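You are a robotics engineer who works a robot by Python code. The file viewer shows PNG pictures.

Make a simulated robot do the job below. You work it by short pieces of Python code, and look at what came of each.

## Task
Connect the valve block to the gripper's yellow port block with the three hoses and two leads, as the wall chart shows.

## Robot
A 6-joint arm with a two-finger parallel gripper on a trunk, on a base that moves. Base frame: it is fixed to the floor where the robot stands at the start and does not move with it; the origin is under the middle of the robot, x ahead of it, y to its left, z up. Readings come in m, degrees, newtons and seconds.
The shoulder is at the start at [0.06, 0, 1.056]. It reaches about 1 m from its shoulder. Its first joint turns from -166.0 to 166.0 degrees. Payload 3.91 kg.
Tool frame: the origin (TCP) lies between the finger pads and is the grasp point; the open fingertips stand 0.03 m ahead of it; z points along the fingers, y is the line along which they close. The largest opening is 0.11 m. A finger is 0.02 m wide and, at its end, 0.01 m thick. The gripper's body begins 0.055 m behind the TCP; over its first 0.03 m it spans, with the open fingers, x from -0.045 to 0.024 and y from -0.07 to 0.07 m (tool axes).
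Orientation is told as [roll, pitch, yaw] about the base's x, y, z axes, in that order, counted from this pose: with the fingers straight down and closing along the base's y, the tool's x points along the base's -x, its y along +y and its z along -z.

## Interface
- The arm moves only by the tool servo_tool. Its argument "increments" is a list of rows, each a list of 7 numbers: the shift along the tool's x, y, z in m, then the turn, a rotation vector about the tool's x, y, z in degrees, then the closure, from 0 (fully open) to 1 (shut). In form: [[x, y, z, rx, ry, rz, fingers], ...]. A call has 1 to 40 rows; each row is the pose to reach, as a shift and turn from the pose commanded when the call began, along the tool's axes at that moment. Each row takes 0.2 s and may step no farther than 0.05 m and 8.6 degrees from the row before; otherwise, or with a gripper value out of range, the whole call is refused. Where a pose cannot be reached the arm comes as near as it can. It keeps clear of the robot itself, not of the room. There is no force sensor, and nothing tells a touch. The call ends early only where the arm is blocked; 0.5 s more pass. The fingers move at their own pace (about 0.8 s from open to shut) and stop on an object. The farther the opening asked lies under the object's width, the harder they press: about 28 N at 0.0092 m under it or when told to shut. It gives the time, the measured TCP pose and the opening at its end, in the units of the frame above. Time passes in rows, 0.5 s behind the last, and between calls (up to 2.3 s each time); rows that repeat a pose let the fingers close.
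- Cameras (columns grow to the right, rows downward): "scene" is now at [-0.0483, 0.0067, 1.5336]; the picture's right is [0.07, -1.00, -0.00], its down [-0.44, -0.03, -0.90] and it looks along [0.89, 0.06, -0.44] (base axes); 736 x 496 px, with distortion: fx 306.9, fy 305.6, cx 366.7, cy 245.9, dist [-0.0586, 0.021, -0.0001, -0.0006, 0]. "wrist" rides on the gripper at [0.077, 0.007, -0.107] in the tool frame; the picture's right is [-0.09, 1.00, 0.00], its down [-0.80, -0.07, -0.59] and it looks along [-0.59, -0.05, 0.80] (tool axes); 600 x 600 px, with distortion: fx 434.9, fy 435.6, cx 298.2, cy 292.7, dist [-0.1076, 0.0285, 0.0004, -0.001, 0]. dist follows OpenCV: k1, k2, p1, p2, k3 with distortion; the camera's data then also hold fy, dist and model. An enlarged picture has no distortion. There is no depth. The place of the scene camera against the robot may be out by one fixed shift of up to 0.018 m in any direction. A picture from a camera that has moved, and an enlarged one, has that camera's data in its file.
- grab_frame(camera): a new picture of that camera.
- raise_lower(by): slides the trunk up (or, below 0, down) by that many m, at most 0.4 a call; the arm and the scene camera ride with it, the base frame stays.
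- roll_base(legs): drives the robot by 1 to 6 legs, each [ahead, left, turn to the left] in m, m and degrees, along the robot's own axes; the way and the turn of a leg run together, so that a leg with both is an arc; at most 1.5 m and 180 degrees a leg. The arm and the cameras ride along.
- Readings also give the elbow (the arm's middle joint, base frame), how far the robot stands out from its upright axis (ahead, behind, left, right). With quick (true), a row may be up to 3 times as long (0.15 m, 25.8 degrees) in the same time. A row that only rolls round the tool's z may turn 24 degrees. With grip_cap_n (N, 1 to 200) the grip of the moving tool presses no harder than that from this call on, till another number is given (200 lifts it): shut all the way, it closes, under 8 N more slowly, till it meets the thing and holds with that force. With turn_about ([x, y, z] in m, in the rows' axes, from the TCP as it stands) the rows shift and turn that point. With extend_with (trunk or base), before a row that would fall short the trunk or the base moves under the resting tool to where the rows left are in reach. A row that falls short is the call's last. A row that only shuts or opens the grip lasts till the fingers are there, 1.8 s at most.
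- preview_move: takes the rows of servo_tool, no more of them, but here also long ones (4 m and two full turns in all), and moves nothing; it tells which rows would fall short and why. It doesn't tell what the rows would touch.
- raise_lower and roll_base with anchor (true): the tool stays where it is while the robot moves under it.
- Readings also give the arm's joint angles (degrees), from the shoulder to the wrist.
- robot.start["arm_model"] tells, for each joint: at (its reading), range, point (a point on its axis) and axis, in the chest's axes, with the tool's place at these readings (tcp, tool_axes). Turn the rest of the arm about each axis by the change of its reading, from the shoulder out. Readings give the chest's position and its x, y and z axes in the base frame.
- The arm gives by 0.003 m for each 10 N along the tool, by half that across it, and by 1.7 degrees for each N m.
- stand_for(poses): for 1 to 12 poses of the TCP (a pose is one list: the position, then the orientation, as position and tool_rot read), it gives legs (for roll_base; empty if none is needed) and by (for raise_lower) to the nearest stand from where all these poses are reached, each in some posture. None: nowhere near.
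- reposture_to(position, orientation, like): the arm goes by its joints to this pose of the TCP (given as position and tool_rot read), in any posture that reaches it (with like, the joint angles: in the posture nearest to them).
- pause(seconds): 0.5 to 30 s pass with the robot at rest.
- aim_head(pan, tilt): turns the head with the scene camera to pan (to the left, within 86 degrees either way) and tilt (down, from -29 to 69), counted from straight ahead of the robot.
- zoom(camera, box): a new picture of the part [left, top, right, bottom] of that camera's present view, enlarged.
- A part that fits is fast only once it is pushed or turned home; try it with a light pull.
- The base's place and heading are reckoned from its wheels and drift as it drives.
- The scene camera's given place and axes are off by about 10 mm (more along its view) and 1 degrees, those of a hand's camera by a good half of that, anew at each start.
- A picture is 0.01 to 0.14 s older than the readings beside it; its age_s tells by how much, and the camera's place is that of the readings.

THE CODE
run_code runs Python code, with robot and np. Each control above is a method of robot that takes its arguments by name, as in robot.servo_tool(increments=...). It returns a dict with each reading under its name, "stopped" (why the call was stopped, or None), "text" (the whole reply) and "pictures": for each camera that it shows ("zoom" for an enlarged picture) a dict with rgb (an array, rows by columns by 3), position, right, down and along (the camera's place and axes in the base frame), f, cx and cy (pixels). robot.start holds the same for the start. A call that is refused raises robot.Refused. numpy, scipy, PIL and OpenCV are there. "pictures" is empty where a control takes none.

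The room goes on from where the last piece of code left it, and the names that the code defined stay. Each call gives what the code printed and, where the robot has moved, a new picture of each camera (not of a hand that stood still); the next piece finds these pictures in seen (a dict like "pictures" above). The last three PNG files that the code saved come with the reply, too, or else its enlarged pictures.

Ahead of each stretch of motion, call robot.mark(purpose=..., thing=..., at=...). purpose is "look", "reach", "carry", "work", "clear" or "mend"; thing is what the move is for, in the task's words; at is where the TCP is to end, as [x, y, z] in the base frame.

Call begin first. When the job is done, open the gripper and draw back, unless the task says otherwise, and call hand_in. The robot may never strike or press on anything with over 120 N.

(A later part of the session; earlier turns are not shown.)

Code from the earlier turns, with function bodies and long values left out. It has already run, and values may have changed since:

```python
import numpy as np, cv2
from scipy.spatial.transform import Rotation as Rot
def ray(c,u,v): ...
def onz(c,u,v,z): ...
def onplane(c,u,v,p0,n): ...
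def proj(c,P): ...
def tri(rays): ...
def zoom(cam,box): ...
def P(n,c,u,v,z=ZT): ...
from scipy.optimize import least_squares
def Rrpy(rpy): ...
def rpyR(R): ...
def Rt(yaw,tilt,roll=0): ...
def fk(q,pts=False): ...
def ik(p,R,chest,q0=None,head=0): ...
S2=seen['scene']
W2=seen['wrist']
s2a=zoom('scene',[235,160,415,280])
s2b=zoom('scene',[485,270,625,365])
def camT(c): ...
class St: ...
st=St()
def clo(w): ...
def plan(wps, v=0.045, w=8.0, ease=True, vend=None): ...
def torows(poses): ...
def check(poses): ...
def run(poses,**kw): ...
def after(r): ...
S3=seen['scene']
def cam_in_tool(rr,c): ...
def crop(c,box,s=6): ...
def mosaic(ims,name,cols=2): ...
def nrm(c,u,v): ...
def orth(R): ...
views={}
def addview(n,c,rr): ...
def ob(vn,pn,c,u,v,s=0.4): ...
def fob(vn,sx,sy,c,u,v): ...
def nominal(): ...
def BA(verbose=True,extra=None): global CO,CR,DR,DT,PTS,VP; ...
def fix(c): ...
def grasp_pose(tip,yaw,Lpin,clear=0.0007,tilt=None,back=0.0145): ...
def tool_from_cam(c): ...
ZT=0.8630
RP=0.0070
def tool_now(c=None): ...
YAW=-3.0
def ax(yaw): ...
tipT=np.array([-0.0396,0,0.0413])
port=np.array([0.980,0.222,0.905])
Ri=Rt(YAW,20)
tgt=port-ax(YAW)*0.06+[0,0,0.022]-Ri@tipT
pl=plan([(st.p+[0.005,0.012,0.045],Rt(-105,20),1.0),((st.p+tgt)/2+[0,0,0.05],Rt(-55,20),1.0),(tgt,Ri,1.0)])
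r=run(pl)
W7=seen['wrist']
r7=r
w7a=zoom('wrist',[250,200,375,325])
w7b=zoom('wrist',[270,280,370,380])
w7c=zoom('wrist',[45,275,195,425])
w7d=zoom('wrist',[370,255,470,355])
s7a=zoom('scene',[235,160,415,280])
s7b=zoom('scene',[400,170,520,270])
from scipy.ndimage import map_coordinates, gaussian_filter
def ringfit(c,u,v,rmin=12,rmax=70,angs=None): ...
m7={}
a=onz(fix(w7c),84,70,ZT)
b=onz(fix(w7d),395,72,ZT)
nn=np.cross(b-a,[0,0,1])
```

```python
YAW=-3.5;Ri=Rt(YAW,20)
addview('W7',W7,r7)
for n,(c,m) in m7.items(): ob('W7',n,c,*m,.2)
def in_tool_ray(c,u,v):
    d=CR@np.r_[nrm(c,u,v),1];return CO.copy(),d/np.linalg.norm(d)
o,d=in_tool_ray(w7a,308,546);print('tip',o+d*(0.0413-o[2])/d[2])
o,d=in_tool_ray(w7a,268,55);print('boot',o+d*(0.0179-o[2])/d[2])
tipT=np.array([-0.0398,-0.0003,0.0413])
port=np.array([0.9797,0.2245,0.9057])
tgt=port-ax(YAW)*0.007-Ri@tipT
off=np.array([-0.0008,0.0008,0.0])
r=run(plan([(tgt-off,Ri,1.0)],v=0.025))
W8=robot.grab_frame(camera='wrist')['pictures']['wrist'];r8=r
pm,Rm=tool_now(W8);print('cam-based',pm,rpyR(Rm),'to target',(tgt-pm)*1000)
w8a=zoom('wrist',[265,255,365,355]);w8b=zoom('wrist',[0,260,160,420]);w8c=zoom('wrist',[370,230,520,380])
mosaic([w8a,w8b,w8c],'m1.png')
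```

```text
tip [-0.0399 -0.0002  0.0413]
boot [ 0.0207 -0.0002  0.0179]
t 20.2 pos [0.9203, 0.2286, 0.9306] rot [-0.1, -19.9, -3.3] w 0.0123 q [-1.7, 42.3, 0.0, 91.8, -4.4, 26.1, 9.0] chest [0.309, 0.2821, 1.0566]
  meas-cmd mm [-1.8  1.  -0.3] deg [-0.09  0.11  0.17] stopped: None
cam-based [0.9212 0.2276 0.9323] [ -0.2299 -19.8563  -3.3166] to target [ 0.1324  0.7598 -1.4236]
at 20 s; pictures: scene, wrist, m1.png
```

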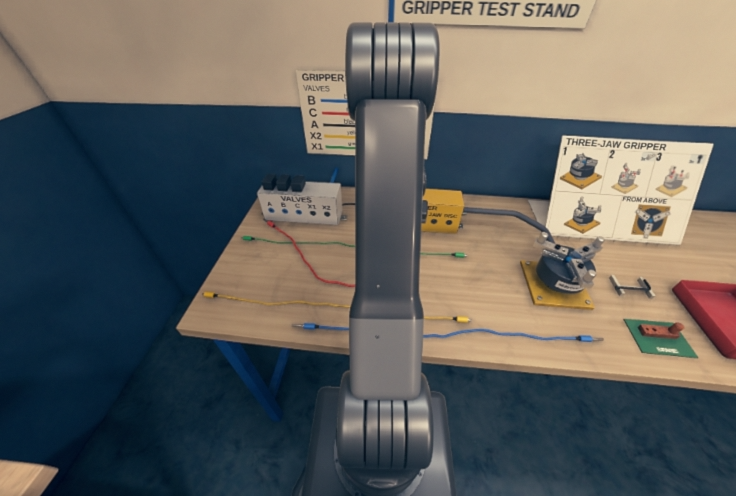

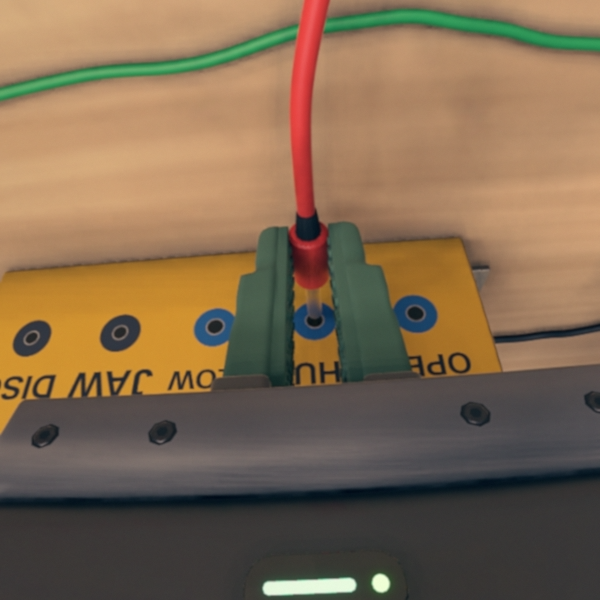

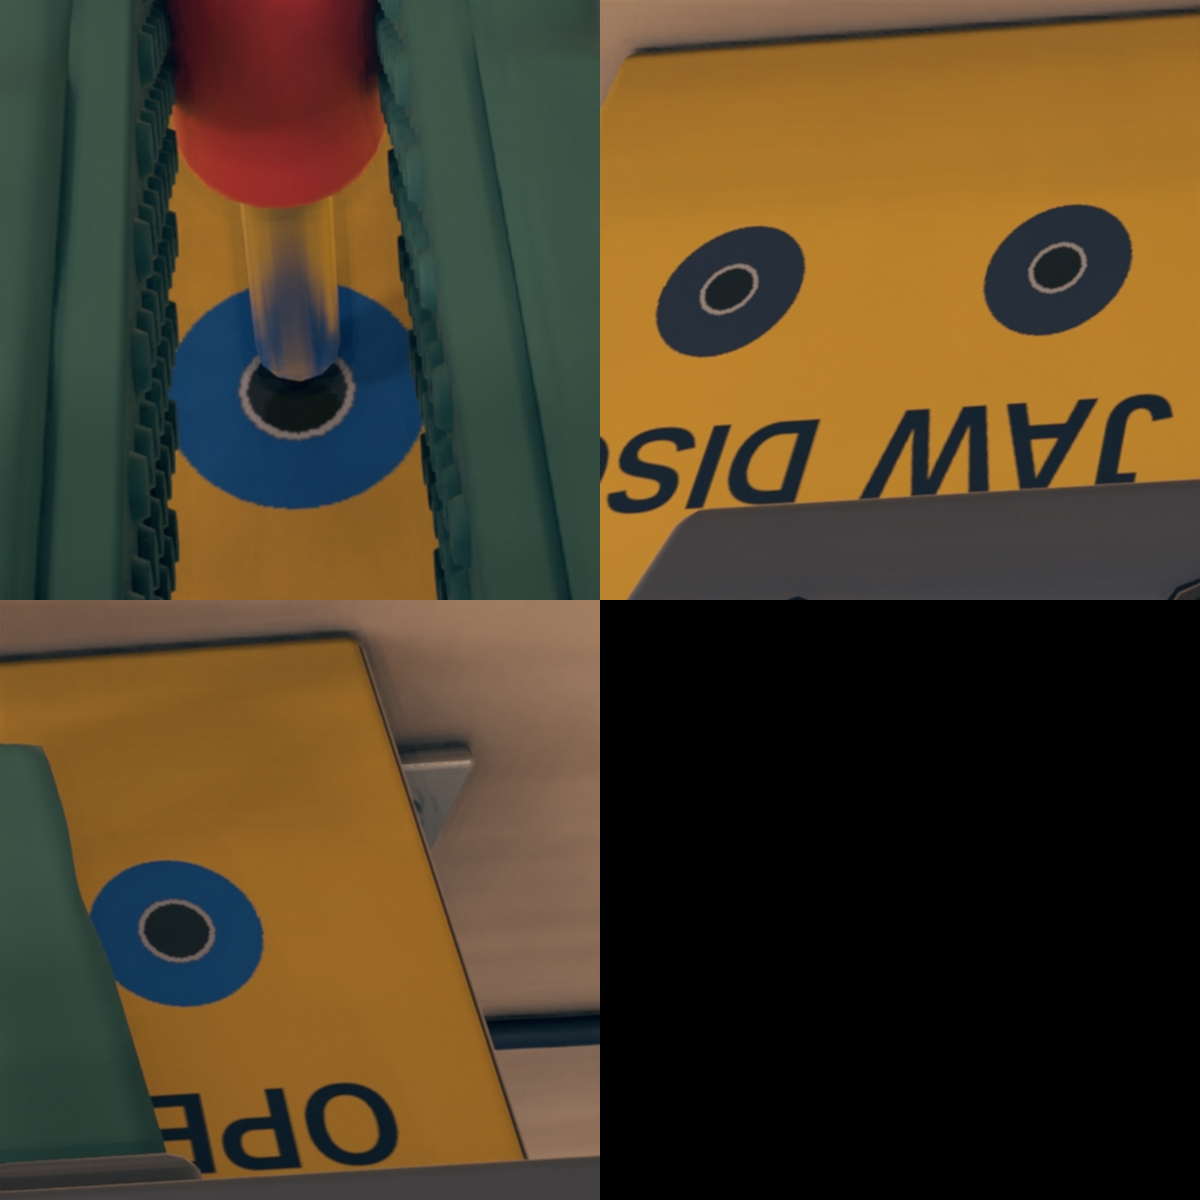

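```python
addview('W8',W8,r8)
w8d=zoom('wrist',[165,280,265,380])
for n,c,uv,an in [('SHUT',w8a,(297,392),np.arange(-35,215,4)),('DISC',w8b,(128,289),None),('JAW',w8b,(457,267),None),('OPEN',w8c,(177,330),None),('BLOW',w8d,(300,282),None)]:
    m,e=ringfit(c,*uv,angs=an);print(n,m,e);ob('W8',n,c,*m,.2)
YP=['DISC','JAW','BLOW','SHUT','OPEN'];VPn=['X2','X1','C','B','A']
def extra(Pp):
    res=[]
    for L in (YP,VPn):
        idx=[i for i,n in enumerate(L) if n in Pp]
        if len(idx)<3: continue
        X=np.array([Pp[L[i]] for i in idx]);A=np.c_[np.ones(len(idx)),idx];co=np.linalg.lstsq(A,X,rcond=None)[0]
        res+=list(((X-A@co)/0.00005).ravel())+[co[1,2]/0.00002]
    res.append((Pp['rt'][2]-Pp['rb'][2])/0.0004);res.append((Pp['rt'][2]-Pp['bt'][2])/0.0004);res.append((Pp['bb'][2]-Pp['bt'][2])/0.0004);res.append((Pp['b1'][2]-Pp['b2'][2])/0.0001)
    return res
def blend():
    o0,Rc0=nominal()
    for v in views.values():
        if 'raw' not in v: v['raw']=(v['o'].copy(),v['R'].copy())
    a=[(v['Rt'].T@(v['raw'][0]-v['p']),v['Rt'].T@v['raw'][1]) for v in views.values()]
    o0=np.mean([x[0] for x in a],0);Rc0=orth(np.mean([x[1] for x in a],0))
    for v in views.values():
        v['o']=(v['raw'][0]+v['p']+v['Rt']@o0)/2;v['R']=orth(v['raw'][1]+v['Rt']@Rc0)
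    return np.array([x[0] for x in a])
print(blend())
s=BA(extra=extra);o0,Rc0=nominal()
def toolpose(n):
    o,Rc=VP[n];R=Rc@CR.T;return o-R@CO,R
p5,R5=toolpose('W5');print('tip in tool',R5.T@(PTS['rt']-p5),R5.T@(PTS['rb']-p5))
d=PTS['OPEN']-PTS['DISC'];print('pitch',np.linalg.norm(d)/4,'yaw',np.degrees(np.arctan2(-d[0],d[1])))
p8,R8=toolpose('W8');print(p8,rpyR(R8),'port in tool',R8.T@(PTS['SHUT']-p8))
o,d=in_tool_ray(w7a,308,546);zt=(R5.T@(PTS['rt']-p5))[2];tipT=o+d*(zt-o[2])/d[2];print(tipT)
B=Rot.from_euler('z',YAW,degrees=True).as_matrix();print('port - tip (along, left, up) mm',B.T@(PTS['SHUT']-p8-R8@tipT)*1000)
```

```text
SHUT (296.6586608886719, 389.46099853515625) (91.6, 106.7, 53)
DISC (128.65847778320312, 288.8301086425781) (38.8, 59.5, 72)
JAW (457.0527038574219, 267.205810546875) (41.8, 56.8, 72)
OPEN (176.3713836669922, 330.3799743652344) (57.6, 71.4, 72)
BLOW (303.63897705078125, 277.64276123046875) (86.8, 106.8, 72)
[[ 0.0771  0.0087 -0.1066]
 [ 0.0792  0.0078 -0.1071]
 [ 0.0784  0.0073 -0.1077]
 [ 0.0776  0.009  -0.1071]
 [ 0.0763  0.0087 -0.1077]
 [ 0.0767  0.0072 -0.1085]]
dt mm [-7.07 -2.71 -0.76] +- [0.36 0.49 0.71] dr [ 0.08  0.63 -0.02] +- [0.13 0.13 0.08] finger [-0.4   0.86  0.05] chi2 37.0 70
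CO [ 0.0808  0.0013 -0.1065]
  BLOW [0.9767 0.1784 0.9049] [2.4 0.8 1.5]
  DISC [0.9713 0.0869 0.9049] [2.4 1.9 1.5]
  JAW [0.974  0.1326 0.9049] [2.4 1.3 1.5]
  OPEN [0.9821 0.2699 0.9049] [2.5 0.6 1.5]
  SHUT [0.9794 0.2241 0.9049] [2.4 0.4 1.5]
  b1 [ 0.7187 -0.115   0.8765] [0.4 0.7 0.9]
  b2 [ 0.8404 -0.1221  0.8764] [0.6 0.9 0.9]
  bb [ 0.6121 -0.1646  0.8678] [0.6 0.7 0.9]
  bt [ 0.6117 -0.2305  0.8679] [0.7 0.9 0.9]
  c1b [ 0.7064 -0.1007  0.8611] [0.5 1.  1.1]
  c1t [ 0.7061 -0.1003  0.8723] [0.4 0.8 0.9]
  c2t [ 0.8539 -0.1092  0.8721] [0.8 1.2 1.4]
  rb [ 0.7259 -0.001   0.8684] [0.3 0.6 0.9]
  rt [ 0.7033 -0.0618  0.8681] [0.4 0.7 0.9]
tip in tool [-0.0407 -0.0005  0.0424] [ 0.0202 -0.0002  0.0199]
pitch 0.045828463263388484 yaw -3.392142661613606
[0.9205 0.2281 0.9313] [ -0.1439 -19.9021  -3.3178] port in tool [-0.0465 -0.0004  0.0449]
[-0.0409 -0.0003  0.0424]
port - tip (along, left, up) mm [ 6.2021 -0.1561 -0.4388]
at 20 s; pictures: 069_zoom.png
```

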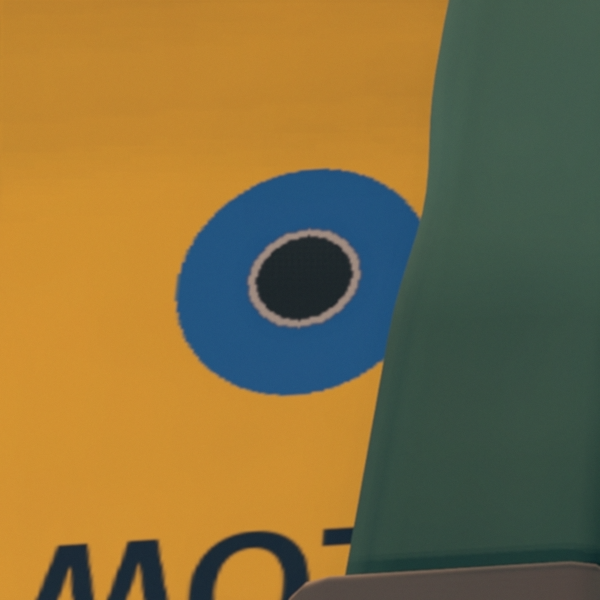

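```python
YAW=-3.4
robot.mark(purpose='work',thing='red hose into SHUT',at=(st.p+ax(YAW)*0.035).tolist())
p0=st.p.copy()
r=run([(p0+ax(YAW)*d+np.array([0,-0.0001,-0.0004]),st.R,1.0) for d in (0.003,0.006,0.009)])
def ports_in_cam(names,c0=None,tol=40):
    # camera position from the port rings, with the orientation from the readings
    W=robot.grab_frame(camera='wrist')['pictures']['wrist'];Wf=fix(W);out=[]
    for n in names:
        u,v=proj(Wf,PTS[n])[0]
        if not(30<u<570 and 30<v<370): continue
        z=zoom('wrist',[u-50,v-50,u+50,v+50]) if 50<u<550 else zoom('wrist',[0,v-50,100,v+50] if u<=50 else [500,v-50,600,v+50])
        uv=proj(fix(z),PTS[n])[0]
        try:
            m,e=ringfit(z,*uv,rmax=85)
            if e[2]>55 and np.hypot(*(np.array(m)-uv))<tol: out.append((n,z,m))
            else: print('skip',n,m,e,uv)
        except Exception as ex: print('fail',n)
    return W,out
W9,o9=ports_in_cam(['DISC','JAW','BLOW','OPEN']);r9=r
w9a=zoom('wrist',[265,230,365,330])
mosaic([w9a],'m1.png')
addview('W9',W9,r9)
for n,z,m in o9: ob('W9',n,z,*m,.2)
blend();s=BA(False,extra);p9,R9=toolpose('W9');p8,R8=toolpose('W8');print('moved',B.T@(p9-p8)*1000,'port-tip',B.T@(PTS['SHUT']-p9-R9@tipT)*1000)
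```

```text
t 21.3 pos [0.9279, 0.2278, 0.9302] rot [-0.2, -20.0, -3.5] w 0.0124 q [-1.7, 43.1, 0.0, 90.4, -4.5, 26.7, 9.2] chest [0.3085, 0.282, 1.0567]
  meas-cmd mm [-3.2  0.9 -0.3] deg [-0.19  0.01 -0.07] stopped: None
moved [ 8.0191  0.0432 -0.6663] port-tip [-1.1709  0.006  -0.3079]
at 21 s; pictures: scene, wrist, m1.png
```

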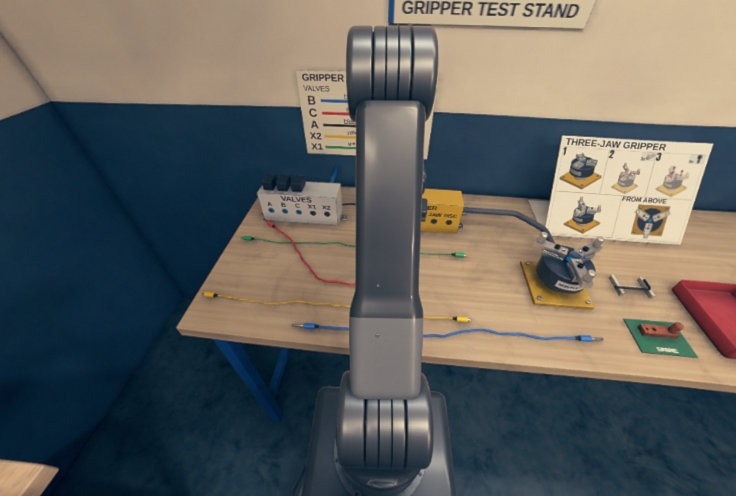

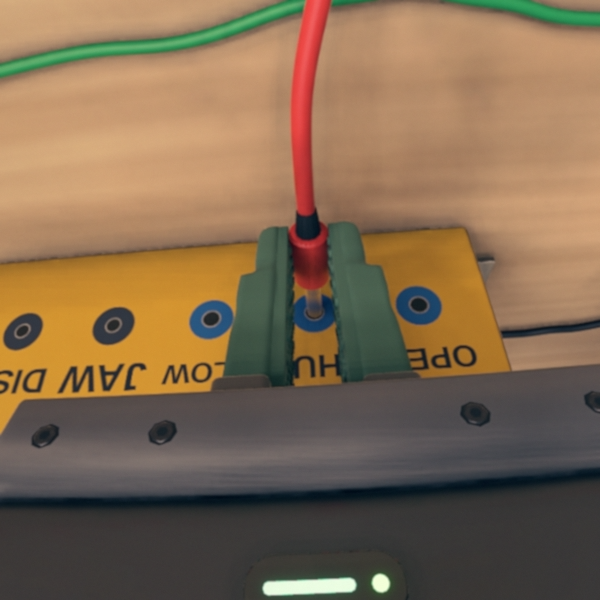

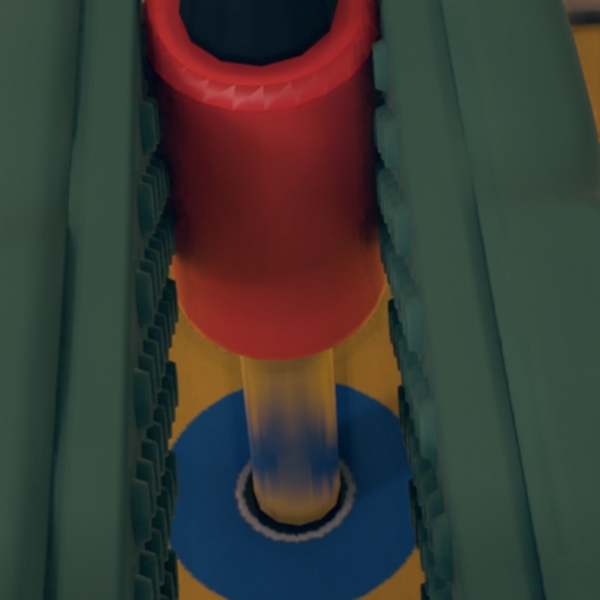

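```python
def campos(out,W):
    # tool position from port rings (orientation from the readings), free of the position noise
    o,Rc=camT(W);Rc=orth(orth(Rc)+st.mR@Rc0)@DR
    A=np.zeros((3,3));b=np.zeros(3)
    for n,z,m in out:
        d=Rc@np.r_[nrm(z,*m),1];d/=np.linalg.norm(d);M=np.eye(3)-np.outer(d,d);A+=M;b+=M@PTS[n]
    # weak prior from the readings
    pr=(fix(W)['position']+st.mp+st.mR@CO)/2;k=0.02;A+=k*np.eye(3);b+=k*pr
    oc=np.linalg.solve(A,b);R=Rc@CR.T;return oc-R@CO,R
def state(port,names,box=(265,215,365,315),name='m1.png'):
    W,out=ports_in_cam(names);p,R=campos(out,W);B=Rot.from_euler('z',YAW,degrees=True).as_matrix()
    e=B.T@(PTS[port]-p-R@tipT)*1000
    print('n',len(out),'port-tip mm',e.round(2),' seen-cmd mm',(B.T@(p-st.p)*1000).round(2),'rpy',rpyR(R).round(2))
    z=zoom('wrist',box);mosaic([z],name);st.z=z;st.out=out;st.W=W;return e
e=state('SHUT',['DISC','JAW','BLOW','OPEN'])
p0=st.p.copy()
r=run([(p0+ax(YAW)*d,st.R,1.0) for d in (0.003,0.006)])
e=state('SHUT',['DISC','JAW','BLOW','OPEN'])
```

```text
n 3 port-tip mm [-1.15  0.01 -0.33]  seen-cmd mm [-2.62  0.59 -0.01] rpy [ -0.18 -20.01  -3.49]
t 22.0 pos [0.9328, 0.2279, 0.9301] rot [-0.2, -19.9, -3.5] w 0.0123 q [-1.6, 43.6, 0.0, 89.2, -4.2, 27.4, 8.7] chest [0.3086, 0.282, 1.0566]
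  meas-cmd mm [-4.3  1.3 -0.4] deg [-0.18  0.11 -0.07] stopped: None
n 3 port-tip mm [-6.84  0.13  0.08]  seen-cmd mm [-2.89  0.46 -0.32] rpy [ -0.19 -19.91  -3.46]
at 22 s; pictures: scene, wrist, m1.png
```

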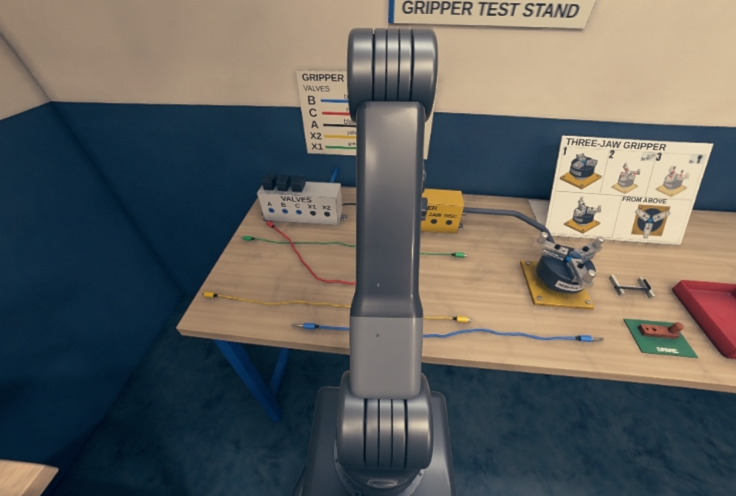

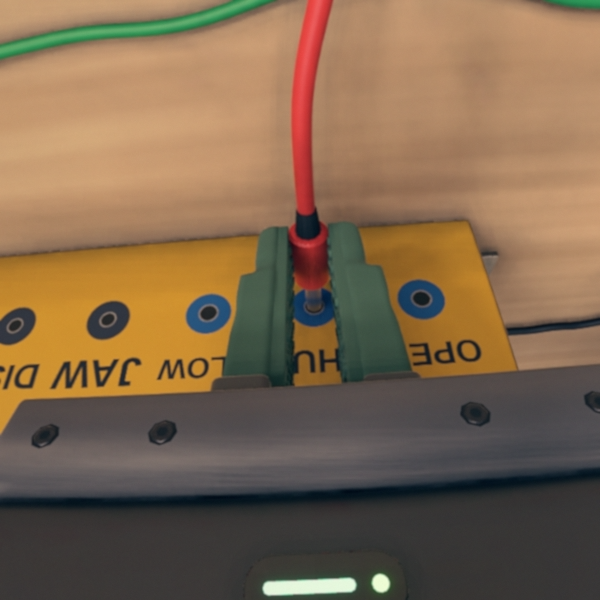

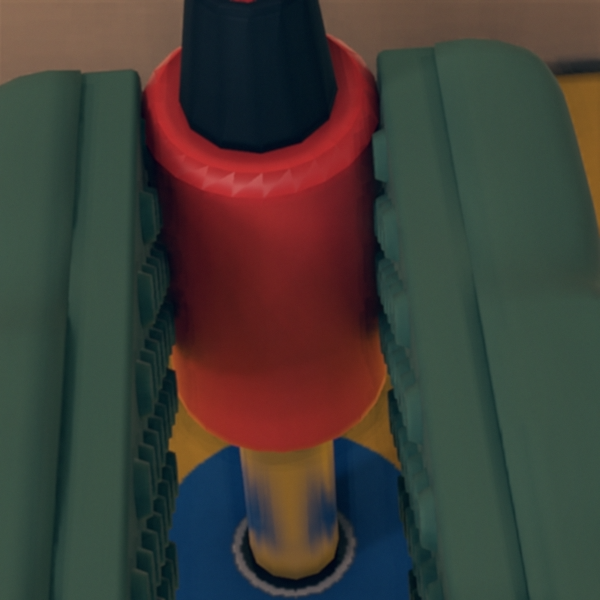

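```python
p0=st.p.copy()
r=run([(p0+ax(YAW)*d,st.R,1.0) for d in (0.004,0.008,0.011,0.014)])
e=state('SHUT',['DISC','JAW','BLOW','OPEN'])
```

```text
t 23.1 pos [0.9449, 0.2276, 0.9307] rot [-0.2, -19.0, -3.5] w 0.0123 q [-1.5, 44.8, 0.0, 86.5, -3.9, 29.8, 8.2] chest [0.3073, 0.2813, 1.0564]
  meas-cmd mm [-6.2  1.8  0.2] deg [-0.13  1.01 -0.07] stopped: None
n 3 port-tip mm [-16.91   0.2    0.12]  seen-cmd mm [-6.45  0.37  0.38] rpy [ -0.21 -19.1   -3.43]
at 23 s; pictures: scene, wrist, m1.png
```

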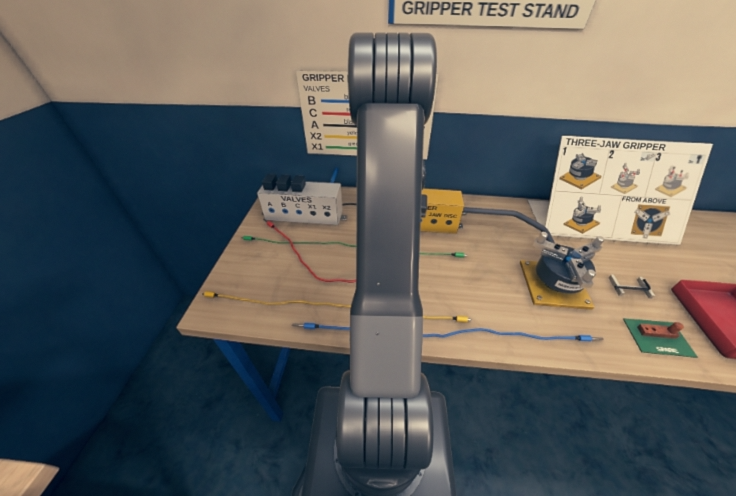

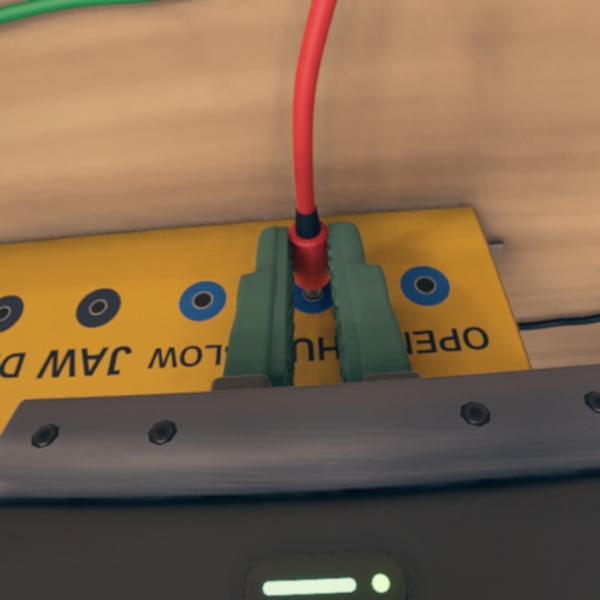

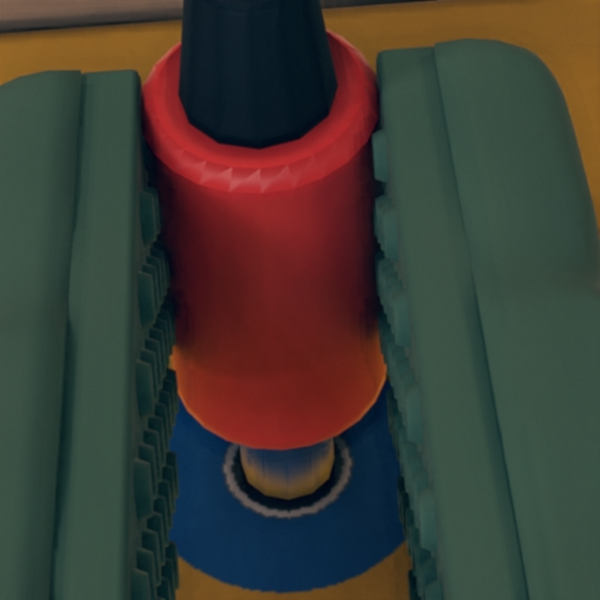

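```python
def pushrows(ds,dtilt=None,c=1.0):
    p0=st.p.copy();R0_=st.R.copy();piv=np.array([-0.0,0,0.027]);out=[]
    for i,d in enumerate(ds):
        t=0 if dtilt is None else dtilt[i]
        R=R0_@Rot.from_euler('y',-t,degrees=True).as_matrix()
        out.append((p0+ax(YAW)*d,R,c))
    return out
pr=pushrows([0.002,0.004],[0.5,1.0]);print(rpyR(pr[-1][1]))
r=run(pr)
e=state('SHUT',['DISC','JAW','BLOW','OPEN'])
```

```text
[  0.  -21.   -3.5]
t 23.9 pos [0.9489, 0.2277, 0.931] rot [0.1, -20.3, -3.4] w 0.0123 q [-1.4, 45.0, 0.0, 86.2, -3.5, 28.7, 7.9] chest [0.3075, 0.2812, 1.0563]
  meas-cmd mm [-6.1  2.2  0.5] deg [0.14 0.69 0.14] stopped: None
n 3 port-tip mm [-22.1    0.16  -0.57]  seen-cmd mm [-5.76  0.25  0.06] rpy [  0.07 -20.2   -3.48]
at 24 s; pictures: scene, wrist, m1.png
```

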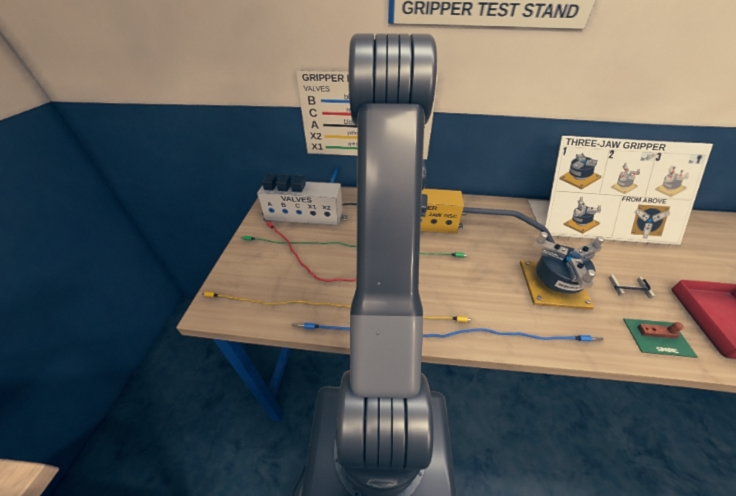

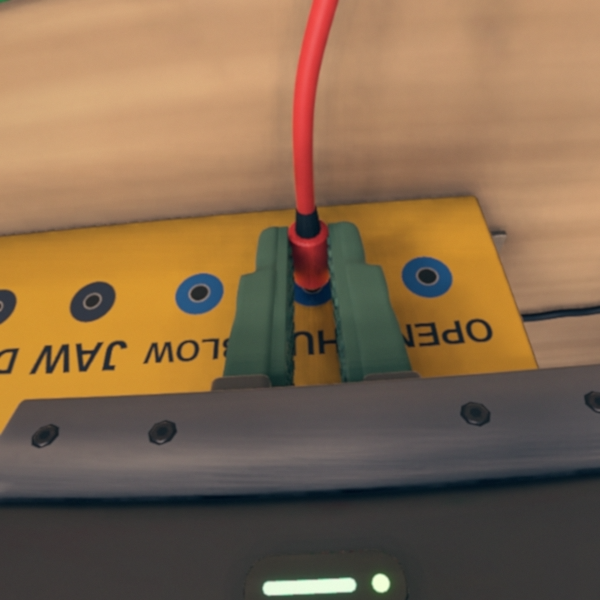

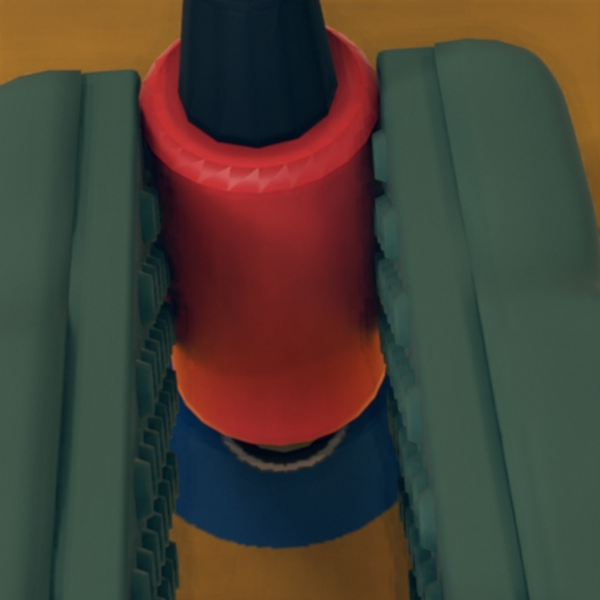

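```python
r=run(pushrows([0.003,0.006,0.008]))
e=state('SHUT',['DISC','JAW','BLOW','OPEN'])
```

```text
t 24.7 pos [0.9551, 0.2265, 0.9305] rot [0.2, -20.0, -3.6] w 0.0123 q [-1.2, 45.6, 0.0, 84.8, -3.2, 29.7, 7.5] chest [0.3071, 0.2813, 1.0564]
  meas-cmd mm [-7.9  1.5  0. ] deg [ 0.25  0.99 -0.03] stopped: None
n 3 port-tip mm [-28.48   0.22  -0.78]  seen-cmd mm [-7.3   0.21  0.44] rpy [  0.16 -20.02  -3.57]
at 25 s; pictures: scene, wrist, m1.png
```

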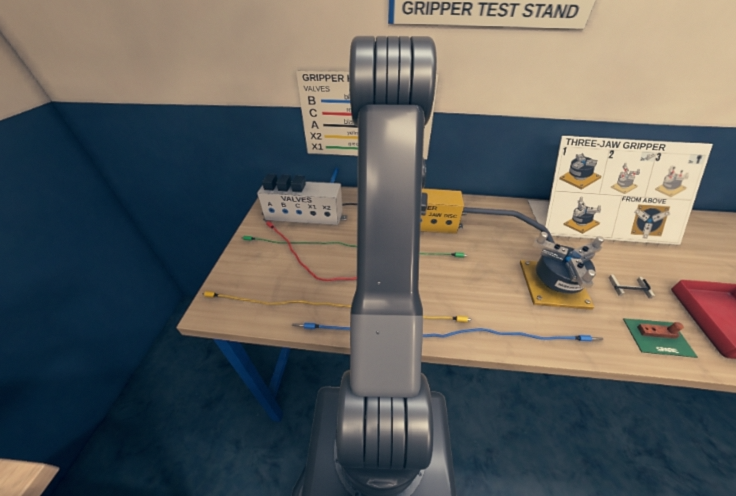

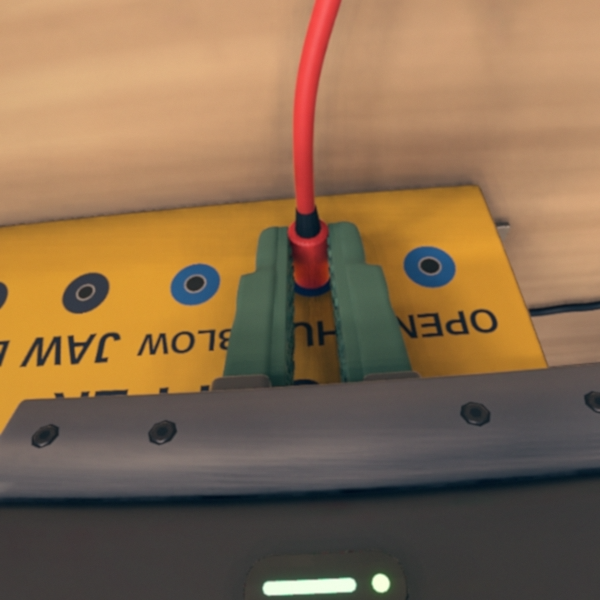

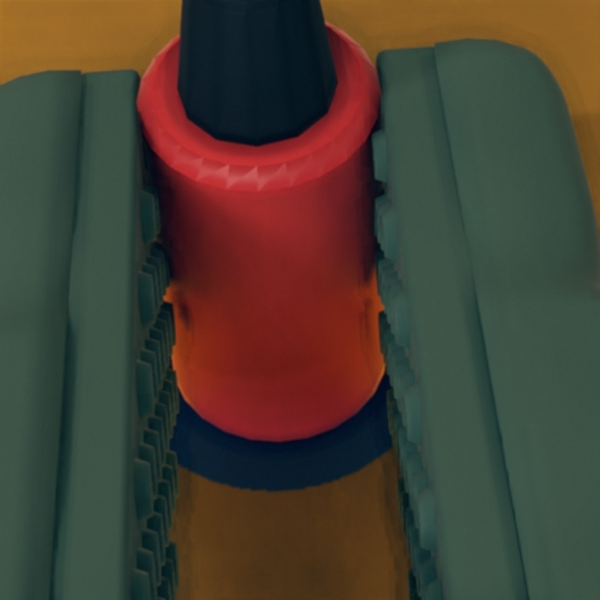

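```python
r=run(pushrows([0.002]))
e=state('SHUT',['DISC','JAW','BLOW','OPEN'])
```

```text
t 25.0 pos [0.9553, 0.2265, 0.9305] rot [0.1, -20.0, -3.6] w 0.0123 q [-1.3, 45.7, 0.0, 84.7, -3.2, 29.8, 7.6] chest [0.3068, 0.2813, 1.0564]
  meas-cmd mm [-9.7  1.6  0. ] deg [ 0.16  0.99 -0.06] stopped: None
n 3 port-tip mm [-28.6    0.22  -0.73]  seen-cmd mm [-9.16  0.25  0.43] rpy [  0.09 -19.97  -3.56]
at 25 s; pictures: scene, wrist, m1.png
```

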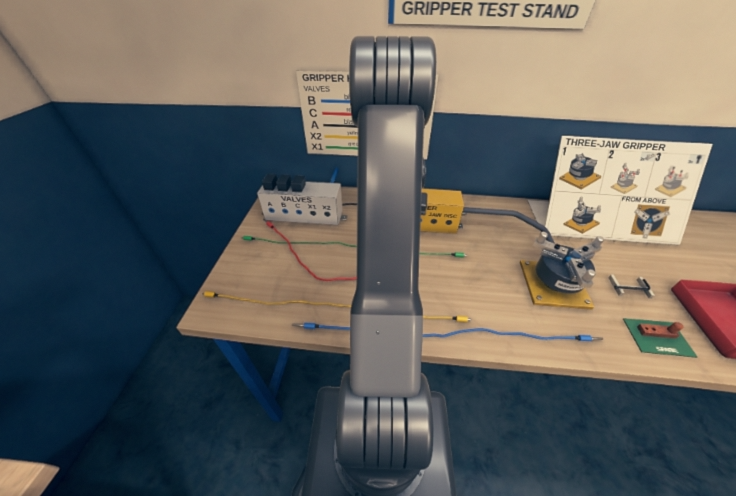

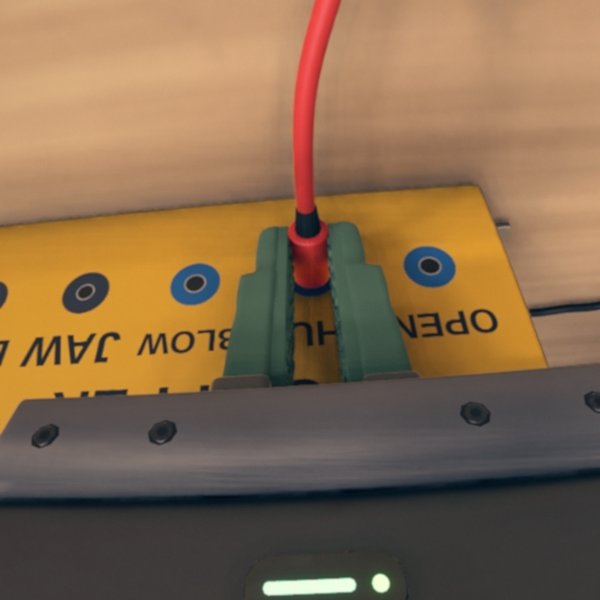

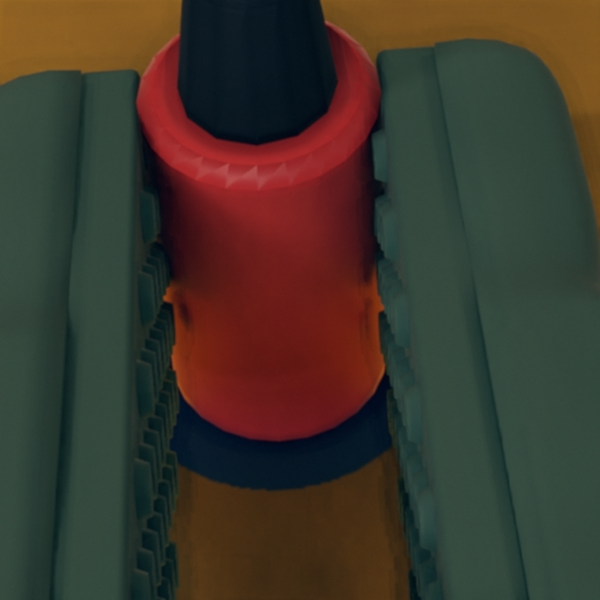

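```python
r=run(pushrows([-0.005,-0.008,-0.010],[-0.6,-1.0,-1.2]))
e=state('SHUT',['DISC','JAW','BLOW','OPEN'])
s9=zoom('scene',[235,180,355,260])
mosaic([st.z,s9],'m1.png')
```

```text
t 25.8 pos [0.9555, 0.2265, 0.9305] rot [0.2, -19.8, -3.6] w 0.0123 q [-1.2, 45.4, 0.0, 84.9, -3.1, 29.8, 7.5] chest [0.309, 0.2818, 1.055]
  meas-cmd mm [0.5 1.  0. ] deg [ 0.19 -0.01 -0.03] stopped: None
n 3 port-tip mm [-28.77   0.2   -0.61]  seen-cmd mm [1.08 0.23 0.47] rpy [  0.16 -19.8   -3.57]
at 26 s; pictures: scene, wrist, m1.png
```

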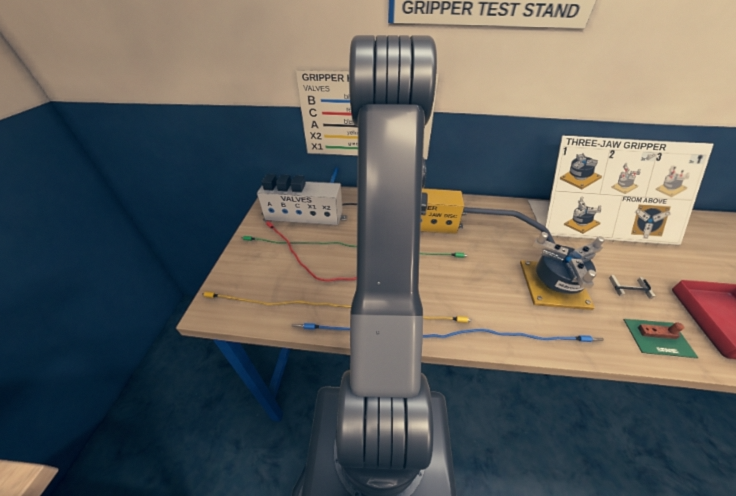

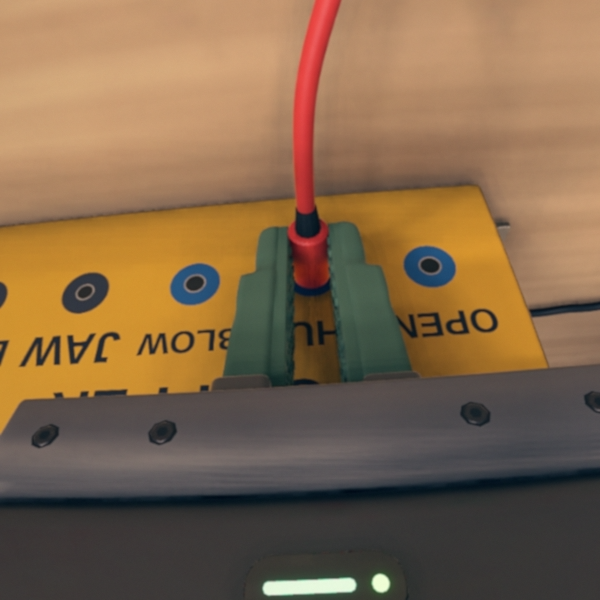

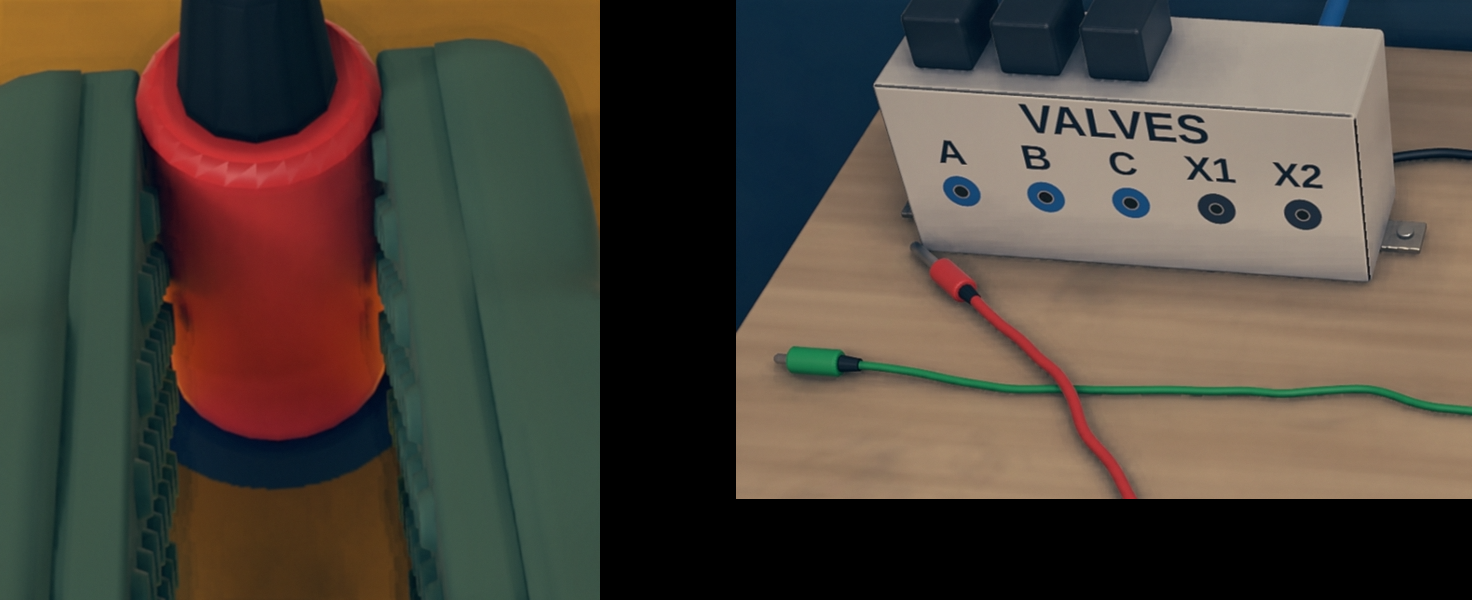

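```python
ZT=0.8618
sob=[]
def rf_s(c,u,v):
    return ringfit(c,u,v,rmin=4,rmax=14)[0]
sB=zoom('scene',[400,180,520,260])
kn=[(s2b,(617,358),PTS['bt']),(s2b,(470,351),PTS['bb']),(s2b,(177,173),PTS['rt']),(s2b,(279,142),PTS['b1']),(s2b,(251,167),PTS['c1t']),
    (s2a,(628,244),PTS['OPEN']),(s2a,(689,248),PTS['SHUT']),(s7b,(970-736,258),PTS['JAW']),(s7b,(1045-736,263),PTS['DISC'])]
def sfix_x(c,x):
    o,Rc=camT(c);Rc=orth(Rc);d=dict(c);d['position']=o+Rc@x[:3];d['right'],d['down'],d['along']=(Rc@Rot.from_rotvec(x[3:]).as_matrix()).T;return d
def scal():
    global SX
    def f(x): return np.r_[np.concatenate([(proj(sfix_x(c,x),Pk)[0]-uv)/c['f']*307/0.4 for c,uv,Pk in kn]),x[:3]/0.012,x[3:]/np.radians(1)]
    s=least_squares(f,np.zeros(6),x_scale=0.01);SX=s.x;print(SX[:3]*1000,np.degrees(SX[3:]),s.fun.round(1))
scal()
def sfix(c): return sfix_x(c,SX)
c=sfix(s9)
v1=onz(c,926-736,251,ZT);v2=onz(c,1368-736,281,ZT);v3=onz(c,1392-736,222,ZT);print(v1,v2,v3,np.degrees(np.arctan2(-(v1-v2)[0],(v1-v2)[1])))
nn=np.cross(v2-v1,[0,0,1])
for n,uv in dict(A=(961,191),B=(1045,197),C=(1130,203),X1=(1216,208),X2=(1302,214),top=(1355,118),topL=(875,86)).items():
    q=onplane(c,uv[0]-736,uv[1],v1,nn);print(n,q,onz(c,uv[0]-736,uv[1],PTS['SHUT'][2]))
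zt=onplane(c,1355-736,118,v1,nn)[2]
print('back top',onz(c,1383-736,31,zt),'sol',onz(c,1149-736,81,zt),onz(c,913-736,67,zt),onz(c,1170-736,42,zt))
sp=onz(c,1149-736,81,zt);print('sol top',onplane(c,1142-736,36,sp,nn))
for n,uv in dict(rtip=(913,245),rneck=(934,264),rboot=(975,299),gtip=(775,358),gboot=(861,364)).items(): print(n,onz(c,uv[0]-736,uv[1],ZT+RP))
```

```text
[-6.0355  2.0601 -7.4384] [ 0.1114 -0.2444  0.1728] [ 0.3  0.1 -1.4 -0.3 -0.9  0.1  0.3  0.3  2.2 -0.1 -0.  -0.2 -0.5 -0.1 -0.   0.1 -0.1  0.2 -0.5  0.2 -0.6  0.1 -0.2  0.2]
[1.0061 0.677  0.8618] [0.9933 0.4329 0.8618] [1.0444 0.4259 0.8618] -3.0047780598080895
A [1.0045 0.6473 0.905 ] [1.0054 0.6478 0.9043]
B [1.0021 0.6019 0.9046] [1.0026 0.602  0.9043]
C [0.9997 0.5561 0.9043] [0.9998 0.5561 0.9043]
X1 [0.9973 0.5101 0.9047] [0.9978 0.5103 0.9043]
X2 [0.9949 0.4646 0.9044] [0.9951 0.4646 0.9043]
top [0.9932 0.4319 0.9671] [1.0818 0.4482 0.9043]
topL [1.0061 0.6775 0.9689] [1.0991 0.7241 0.9043]
back top [1.0721 0.4274 0.9671] sol [1.0201 0.5407 0.9671] [1.0266 0.6647 0.9671] [1.0561 0.5373 0.9671]
sol top [1.02   0.5401 0.9937]
rtip [1.0024 0.6813 0.8688]
rneck [0.9871 0.6652 0.8688]
rboot [0.9599 0.6353 0.8688]
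gtip [0.9094 0.724  0.8688]
gboot [0.9073 0.6789 0.8688]
at 26 s; pictures: 125_zoom.png
```

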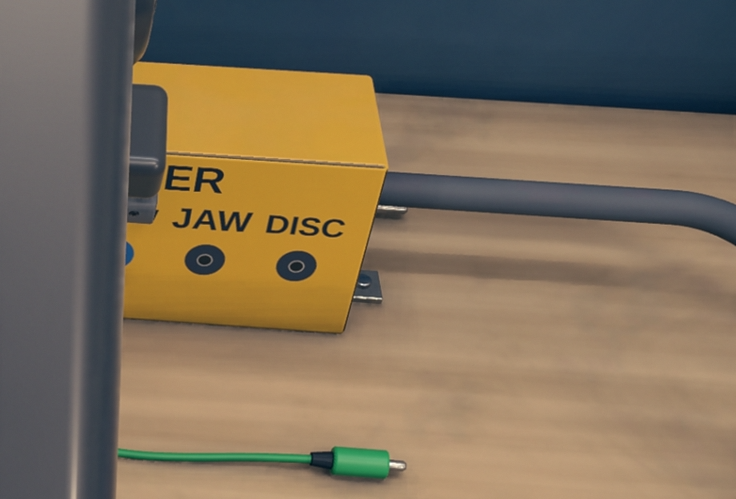

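```python
for uv in [(22,400),(0,432),(0,500),(600,363),(590,475)]:
    o,d=in_tool_ray(W2,*uv);print(uv,'x=.024:',o+d*(0.024-o[0])/d[0],' z=-.055:',o+d*(-0.055-o[2])/d[2])
a=crop(S3,(480,150,580,290),6);b=crop(S2,(540,130,700,270),6)
dr=np.array(a).copy()
p3,R3=toolpose('W3');c=sfix(S3)
def boxpts(x0,x1,y0,y1,z0,z1): return np.array([[x,y,z] for x in (x0,x1) for y in (y0,y1) for z in (z0,z1)])
def drawbox(img,c,p,R,bx,box,s,col=(255,255,0)):
    uv=(proj(c,p+boxpts(*bx)@R.T)+0.5-np.array(box[:2]))*s
    for i in range(8):
        for j in range(i):
            if bin(i^j).count('1')==1: cv2.line(img,tuple(uv[i].astype(int)),tuple(uv[j].astype(int)),col,1)
drawbox(dr,c,p3,R3,(-.045,.024,-.07,.07,-.085,-.055),(480,150),6)
dr2=np.array(b).copy();p2,R2=toolpose('W2');drawbox(dr2,sfix(S2),p2,R2,(-.045,.024,-.07,.07,-.085,-.055),(540,130),6)
mosaic([dr,dr2],'m1.png')
```

```text
(22, 400) x=.024: [ 0.024  -0.0538 -0.0563]  z=-.055: [ 0.0225 -0.0553 -0.055 ]
(0, 432) x=.024: [ 0.024  -0.0544 -0.0633]  z=-.055: [ 0.013  -0.0652 -0.055 ]
(0, 500) x=.024: [ 0.024  -0.0475 -0.0757]  z=-.055: [-0.0142 -0.0804 -0.055 ]
(600, 363) x=.024: [ 0.024   0.0501 -0.0562]  z=-.055: [ 0.0227  0.0512 -0.055 ]
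(590, 475) x=.024: [ 0.024   0.0374 -0.0764]  z=-.055: [-0.0163  0.063  -0.055 ]
at 26 s; pictures: m1.png
```

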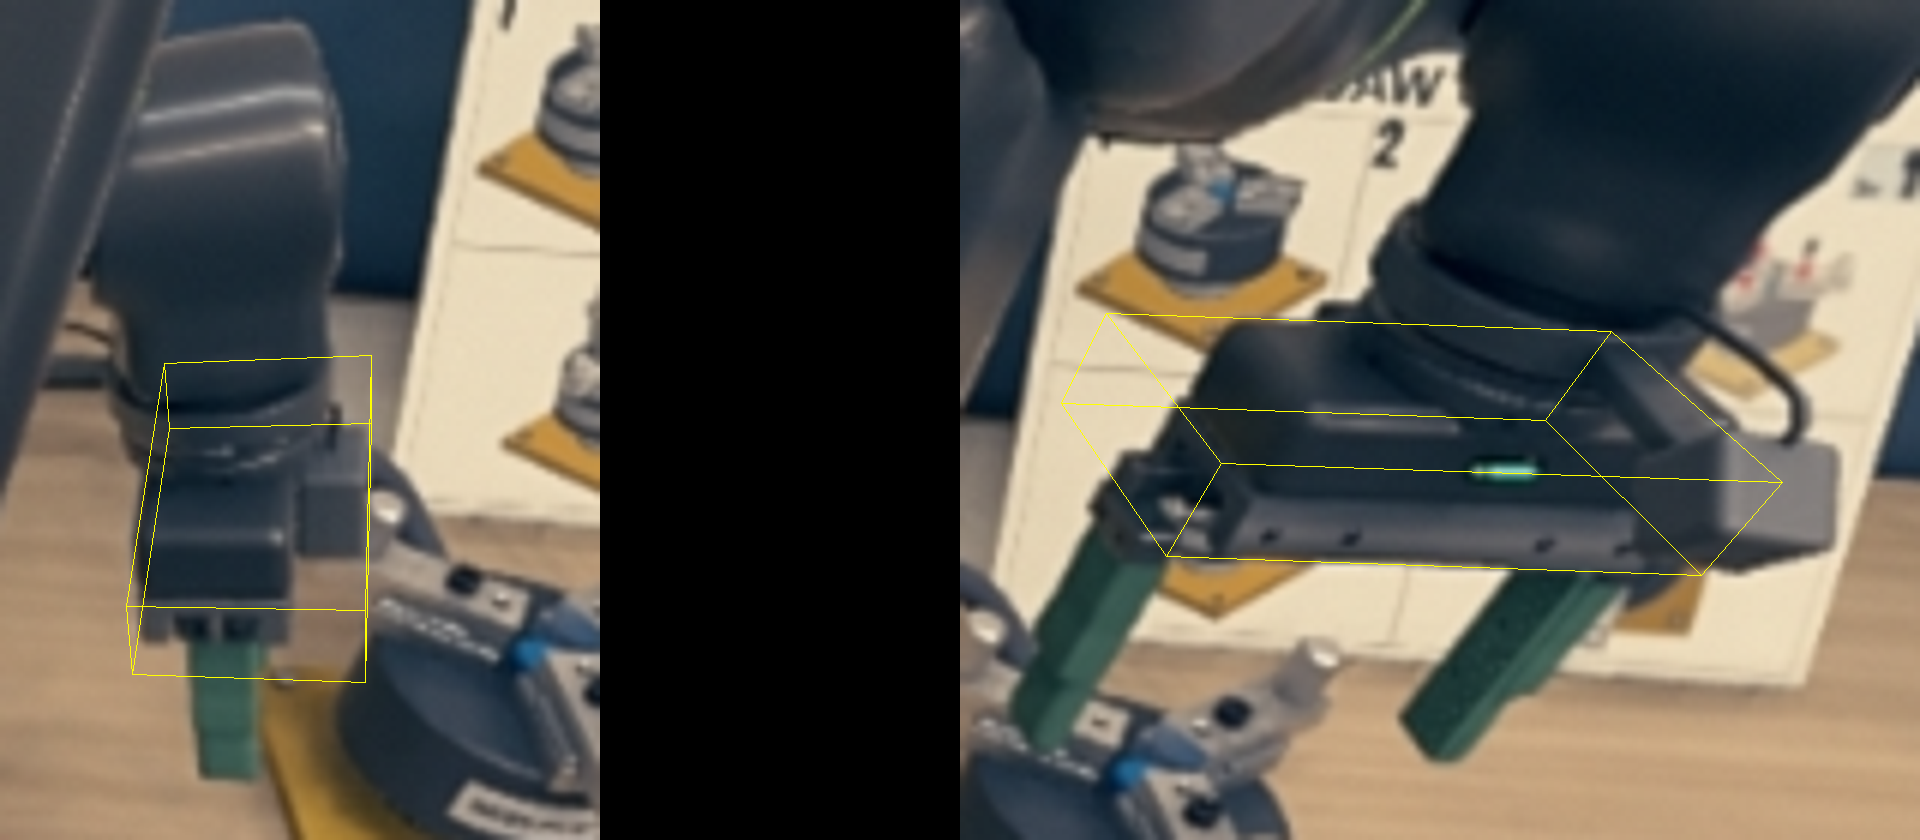

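```python
def surf(x0,x1,y0,y1,z0,z1,n=7):
    g=np.array([[x,y,z] for x in np.linspace(x0,x1,n) for y in np.linspace(y0,y1,n) for z in np.linspace(z0,z1,n)])
    m=(np.isclose(g[:,0],x0)|np.isclose(g[:,0],x1)|np.isclose(g[:,1],y0)|np.isclose(g[:,1],y1)|np.isclose(g[:,2],z0)|np.isclose(g[:,2],z1));return g[m]
def hand_pts(w):
    d={'body':surf(-.024,.024,-.057,.057,-.105,-.055,11),'box':surf(-.046,-.024,-.025,.025,-.105,-.066),'flange':np.array([[.045*np.cos(a),.045*np.sin(a),z] for a in np.linspace(0,6.28,24) for z in np.linspace(-.25,-.1,12)]),
       'cam':surf(.06,.105,-.03,.03,-.135,-.09)}
    f=[]
    for s in (1,-1):
        f+=[surf(-.01,.01,w/2,w/2+.0105,.008,.03,4)*[1,s,1],surf(-.011,.011,w/2,w/2+.016,-.055,.008,5)*[1,s,1]]
    d['fing']=np.vstack(f);return d
BY=-3.2;Bm=Rot.from_euler('z',BY,degrees=True).as_matrix()
VO=np.array([0.9932,0.4324,ZT]);YO=np.array([0.9690,0.0565,ZT])
OBST={'valve':(VO,(0,.079,0,.245,0,.107)),'sol':(VO,(.02,.06,.105,.237,.1,.134)),'yellow':(YO,(0,.079,0,.245,0,.107))}
def clearance(p,R,w,verbose=False):
    best=(9,None)
    for hn,H in hand_pts(w).items():
        Wp=p+H@R.T
        for on,(o,b) in OBST.items():
            L=(Wp-o)@Bm;lo=np.array(b[0::2]);hi=np.array(b[1::2]);q=np.maximum(lo-L,L-hi)
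            d=(np.linalg.norm(np.maximum(q,0),axis=1)+np.minimum(q.max(1),0)).min()
            if d<best[0]: best=(round(float(d),4),hn,on)
    return best
def grasp2(cen,yaw,tilt,roll=0,clear=0.0005):
    R=Rt(yaw,tilt,roll);h=clear+0.01*np.sin(np.radians(tilt))+0.012*abs(np.sin(np.radians(roll)))
    d=(RP-h)/np.cos(np.radians(tilt));return np.array([cen[0],cen[1],ZT+RP])-R[:,2]*(0.03-d),R
cen=np.array([1.0024,0.6813,0])-ax(47)*0.0435
for yaw,tilt,roll in [(47,20,0),(47,25,0),(37,20,0),(37,25,0),(37,25,-3),(37,25,3),(32,22,0),(40,27,0)]:
    p,R=grasp2(cen,yaw,tilt,roll);print(yaw,tilt,roll,clearance(p,R,0.028),clearance(p-R[:,2]*0.04,R,0.028))
```

```text
47 20 0 (-0.0078, 'body', 'valve') (0.0157, 'fing', 'valve')
47 25 0 (-0.0028, 'body', 'valve') (0.0181, 'fing', 'valve')
37 20 0 (-0.0001, 'body', 'valve') (0.0192, 'fing', 'valve')
37 25 0 (0.0058, 'body', 'valve') (0.0219, 'fing', 'valve')
37 25 -3 (0.0089, 'body', 'valve') (0.0235, 'fing', 'valve')
37 25 3 (0.0032, 'body', 'valve') (0.0209, 'fing', 'valve')
32 22 0 (0.0066, 'body', 'valve') (0.0222, 'fing', 'valve')
40 27 0 (0.0053, 'body', 'valve') (0.0218, 'fing', 'valve')
at 26 s; pictures: none, as the robot has not moved
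```

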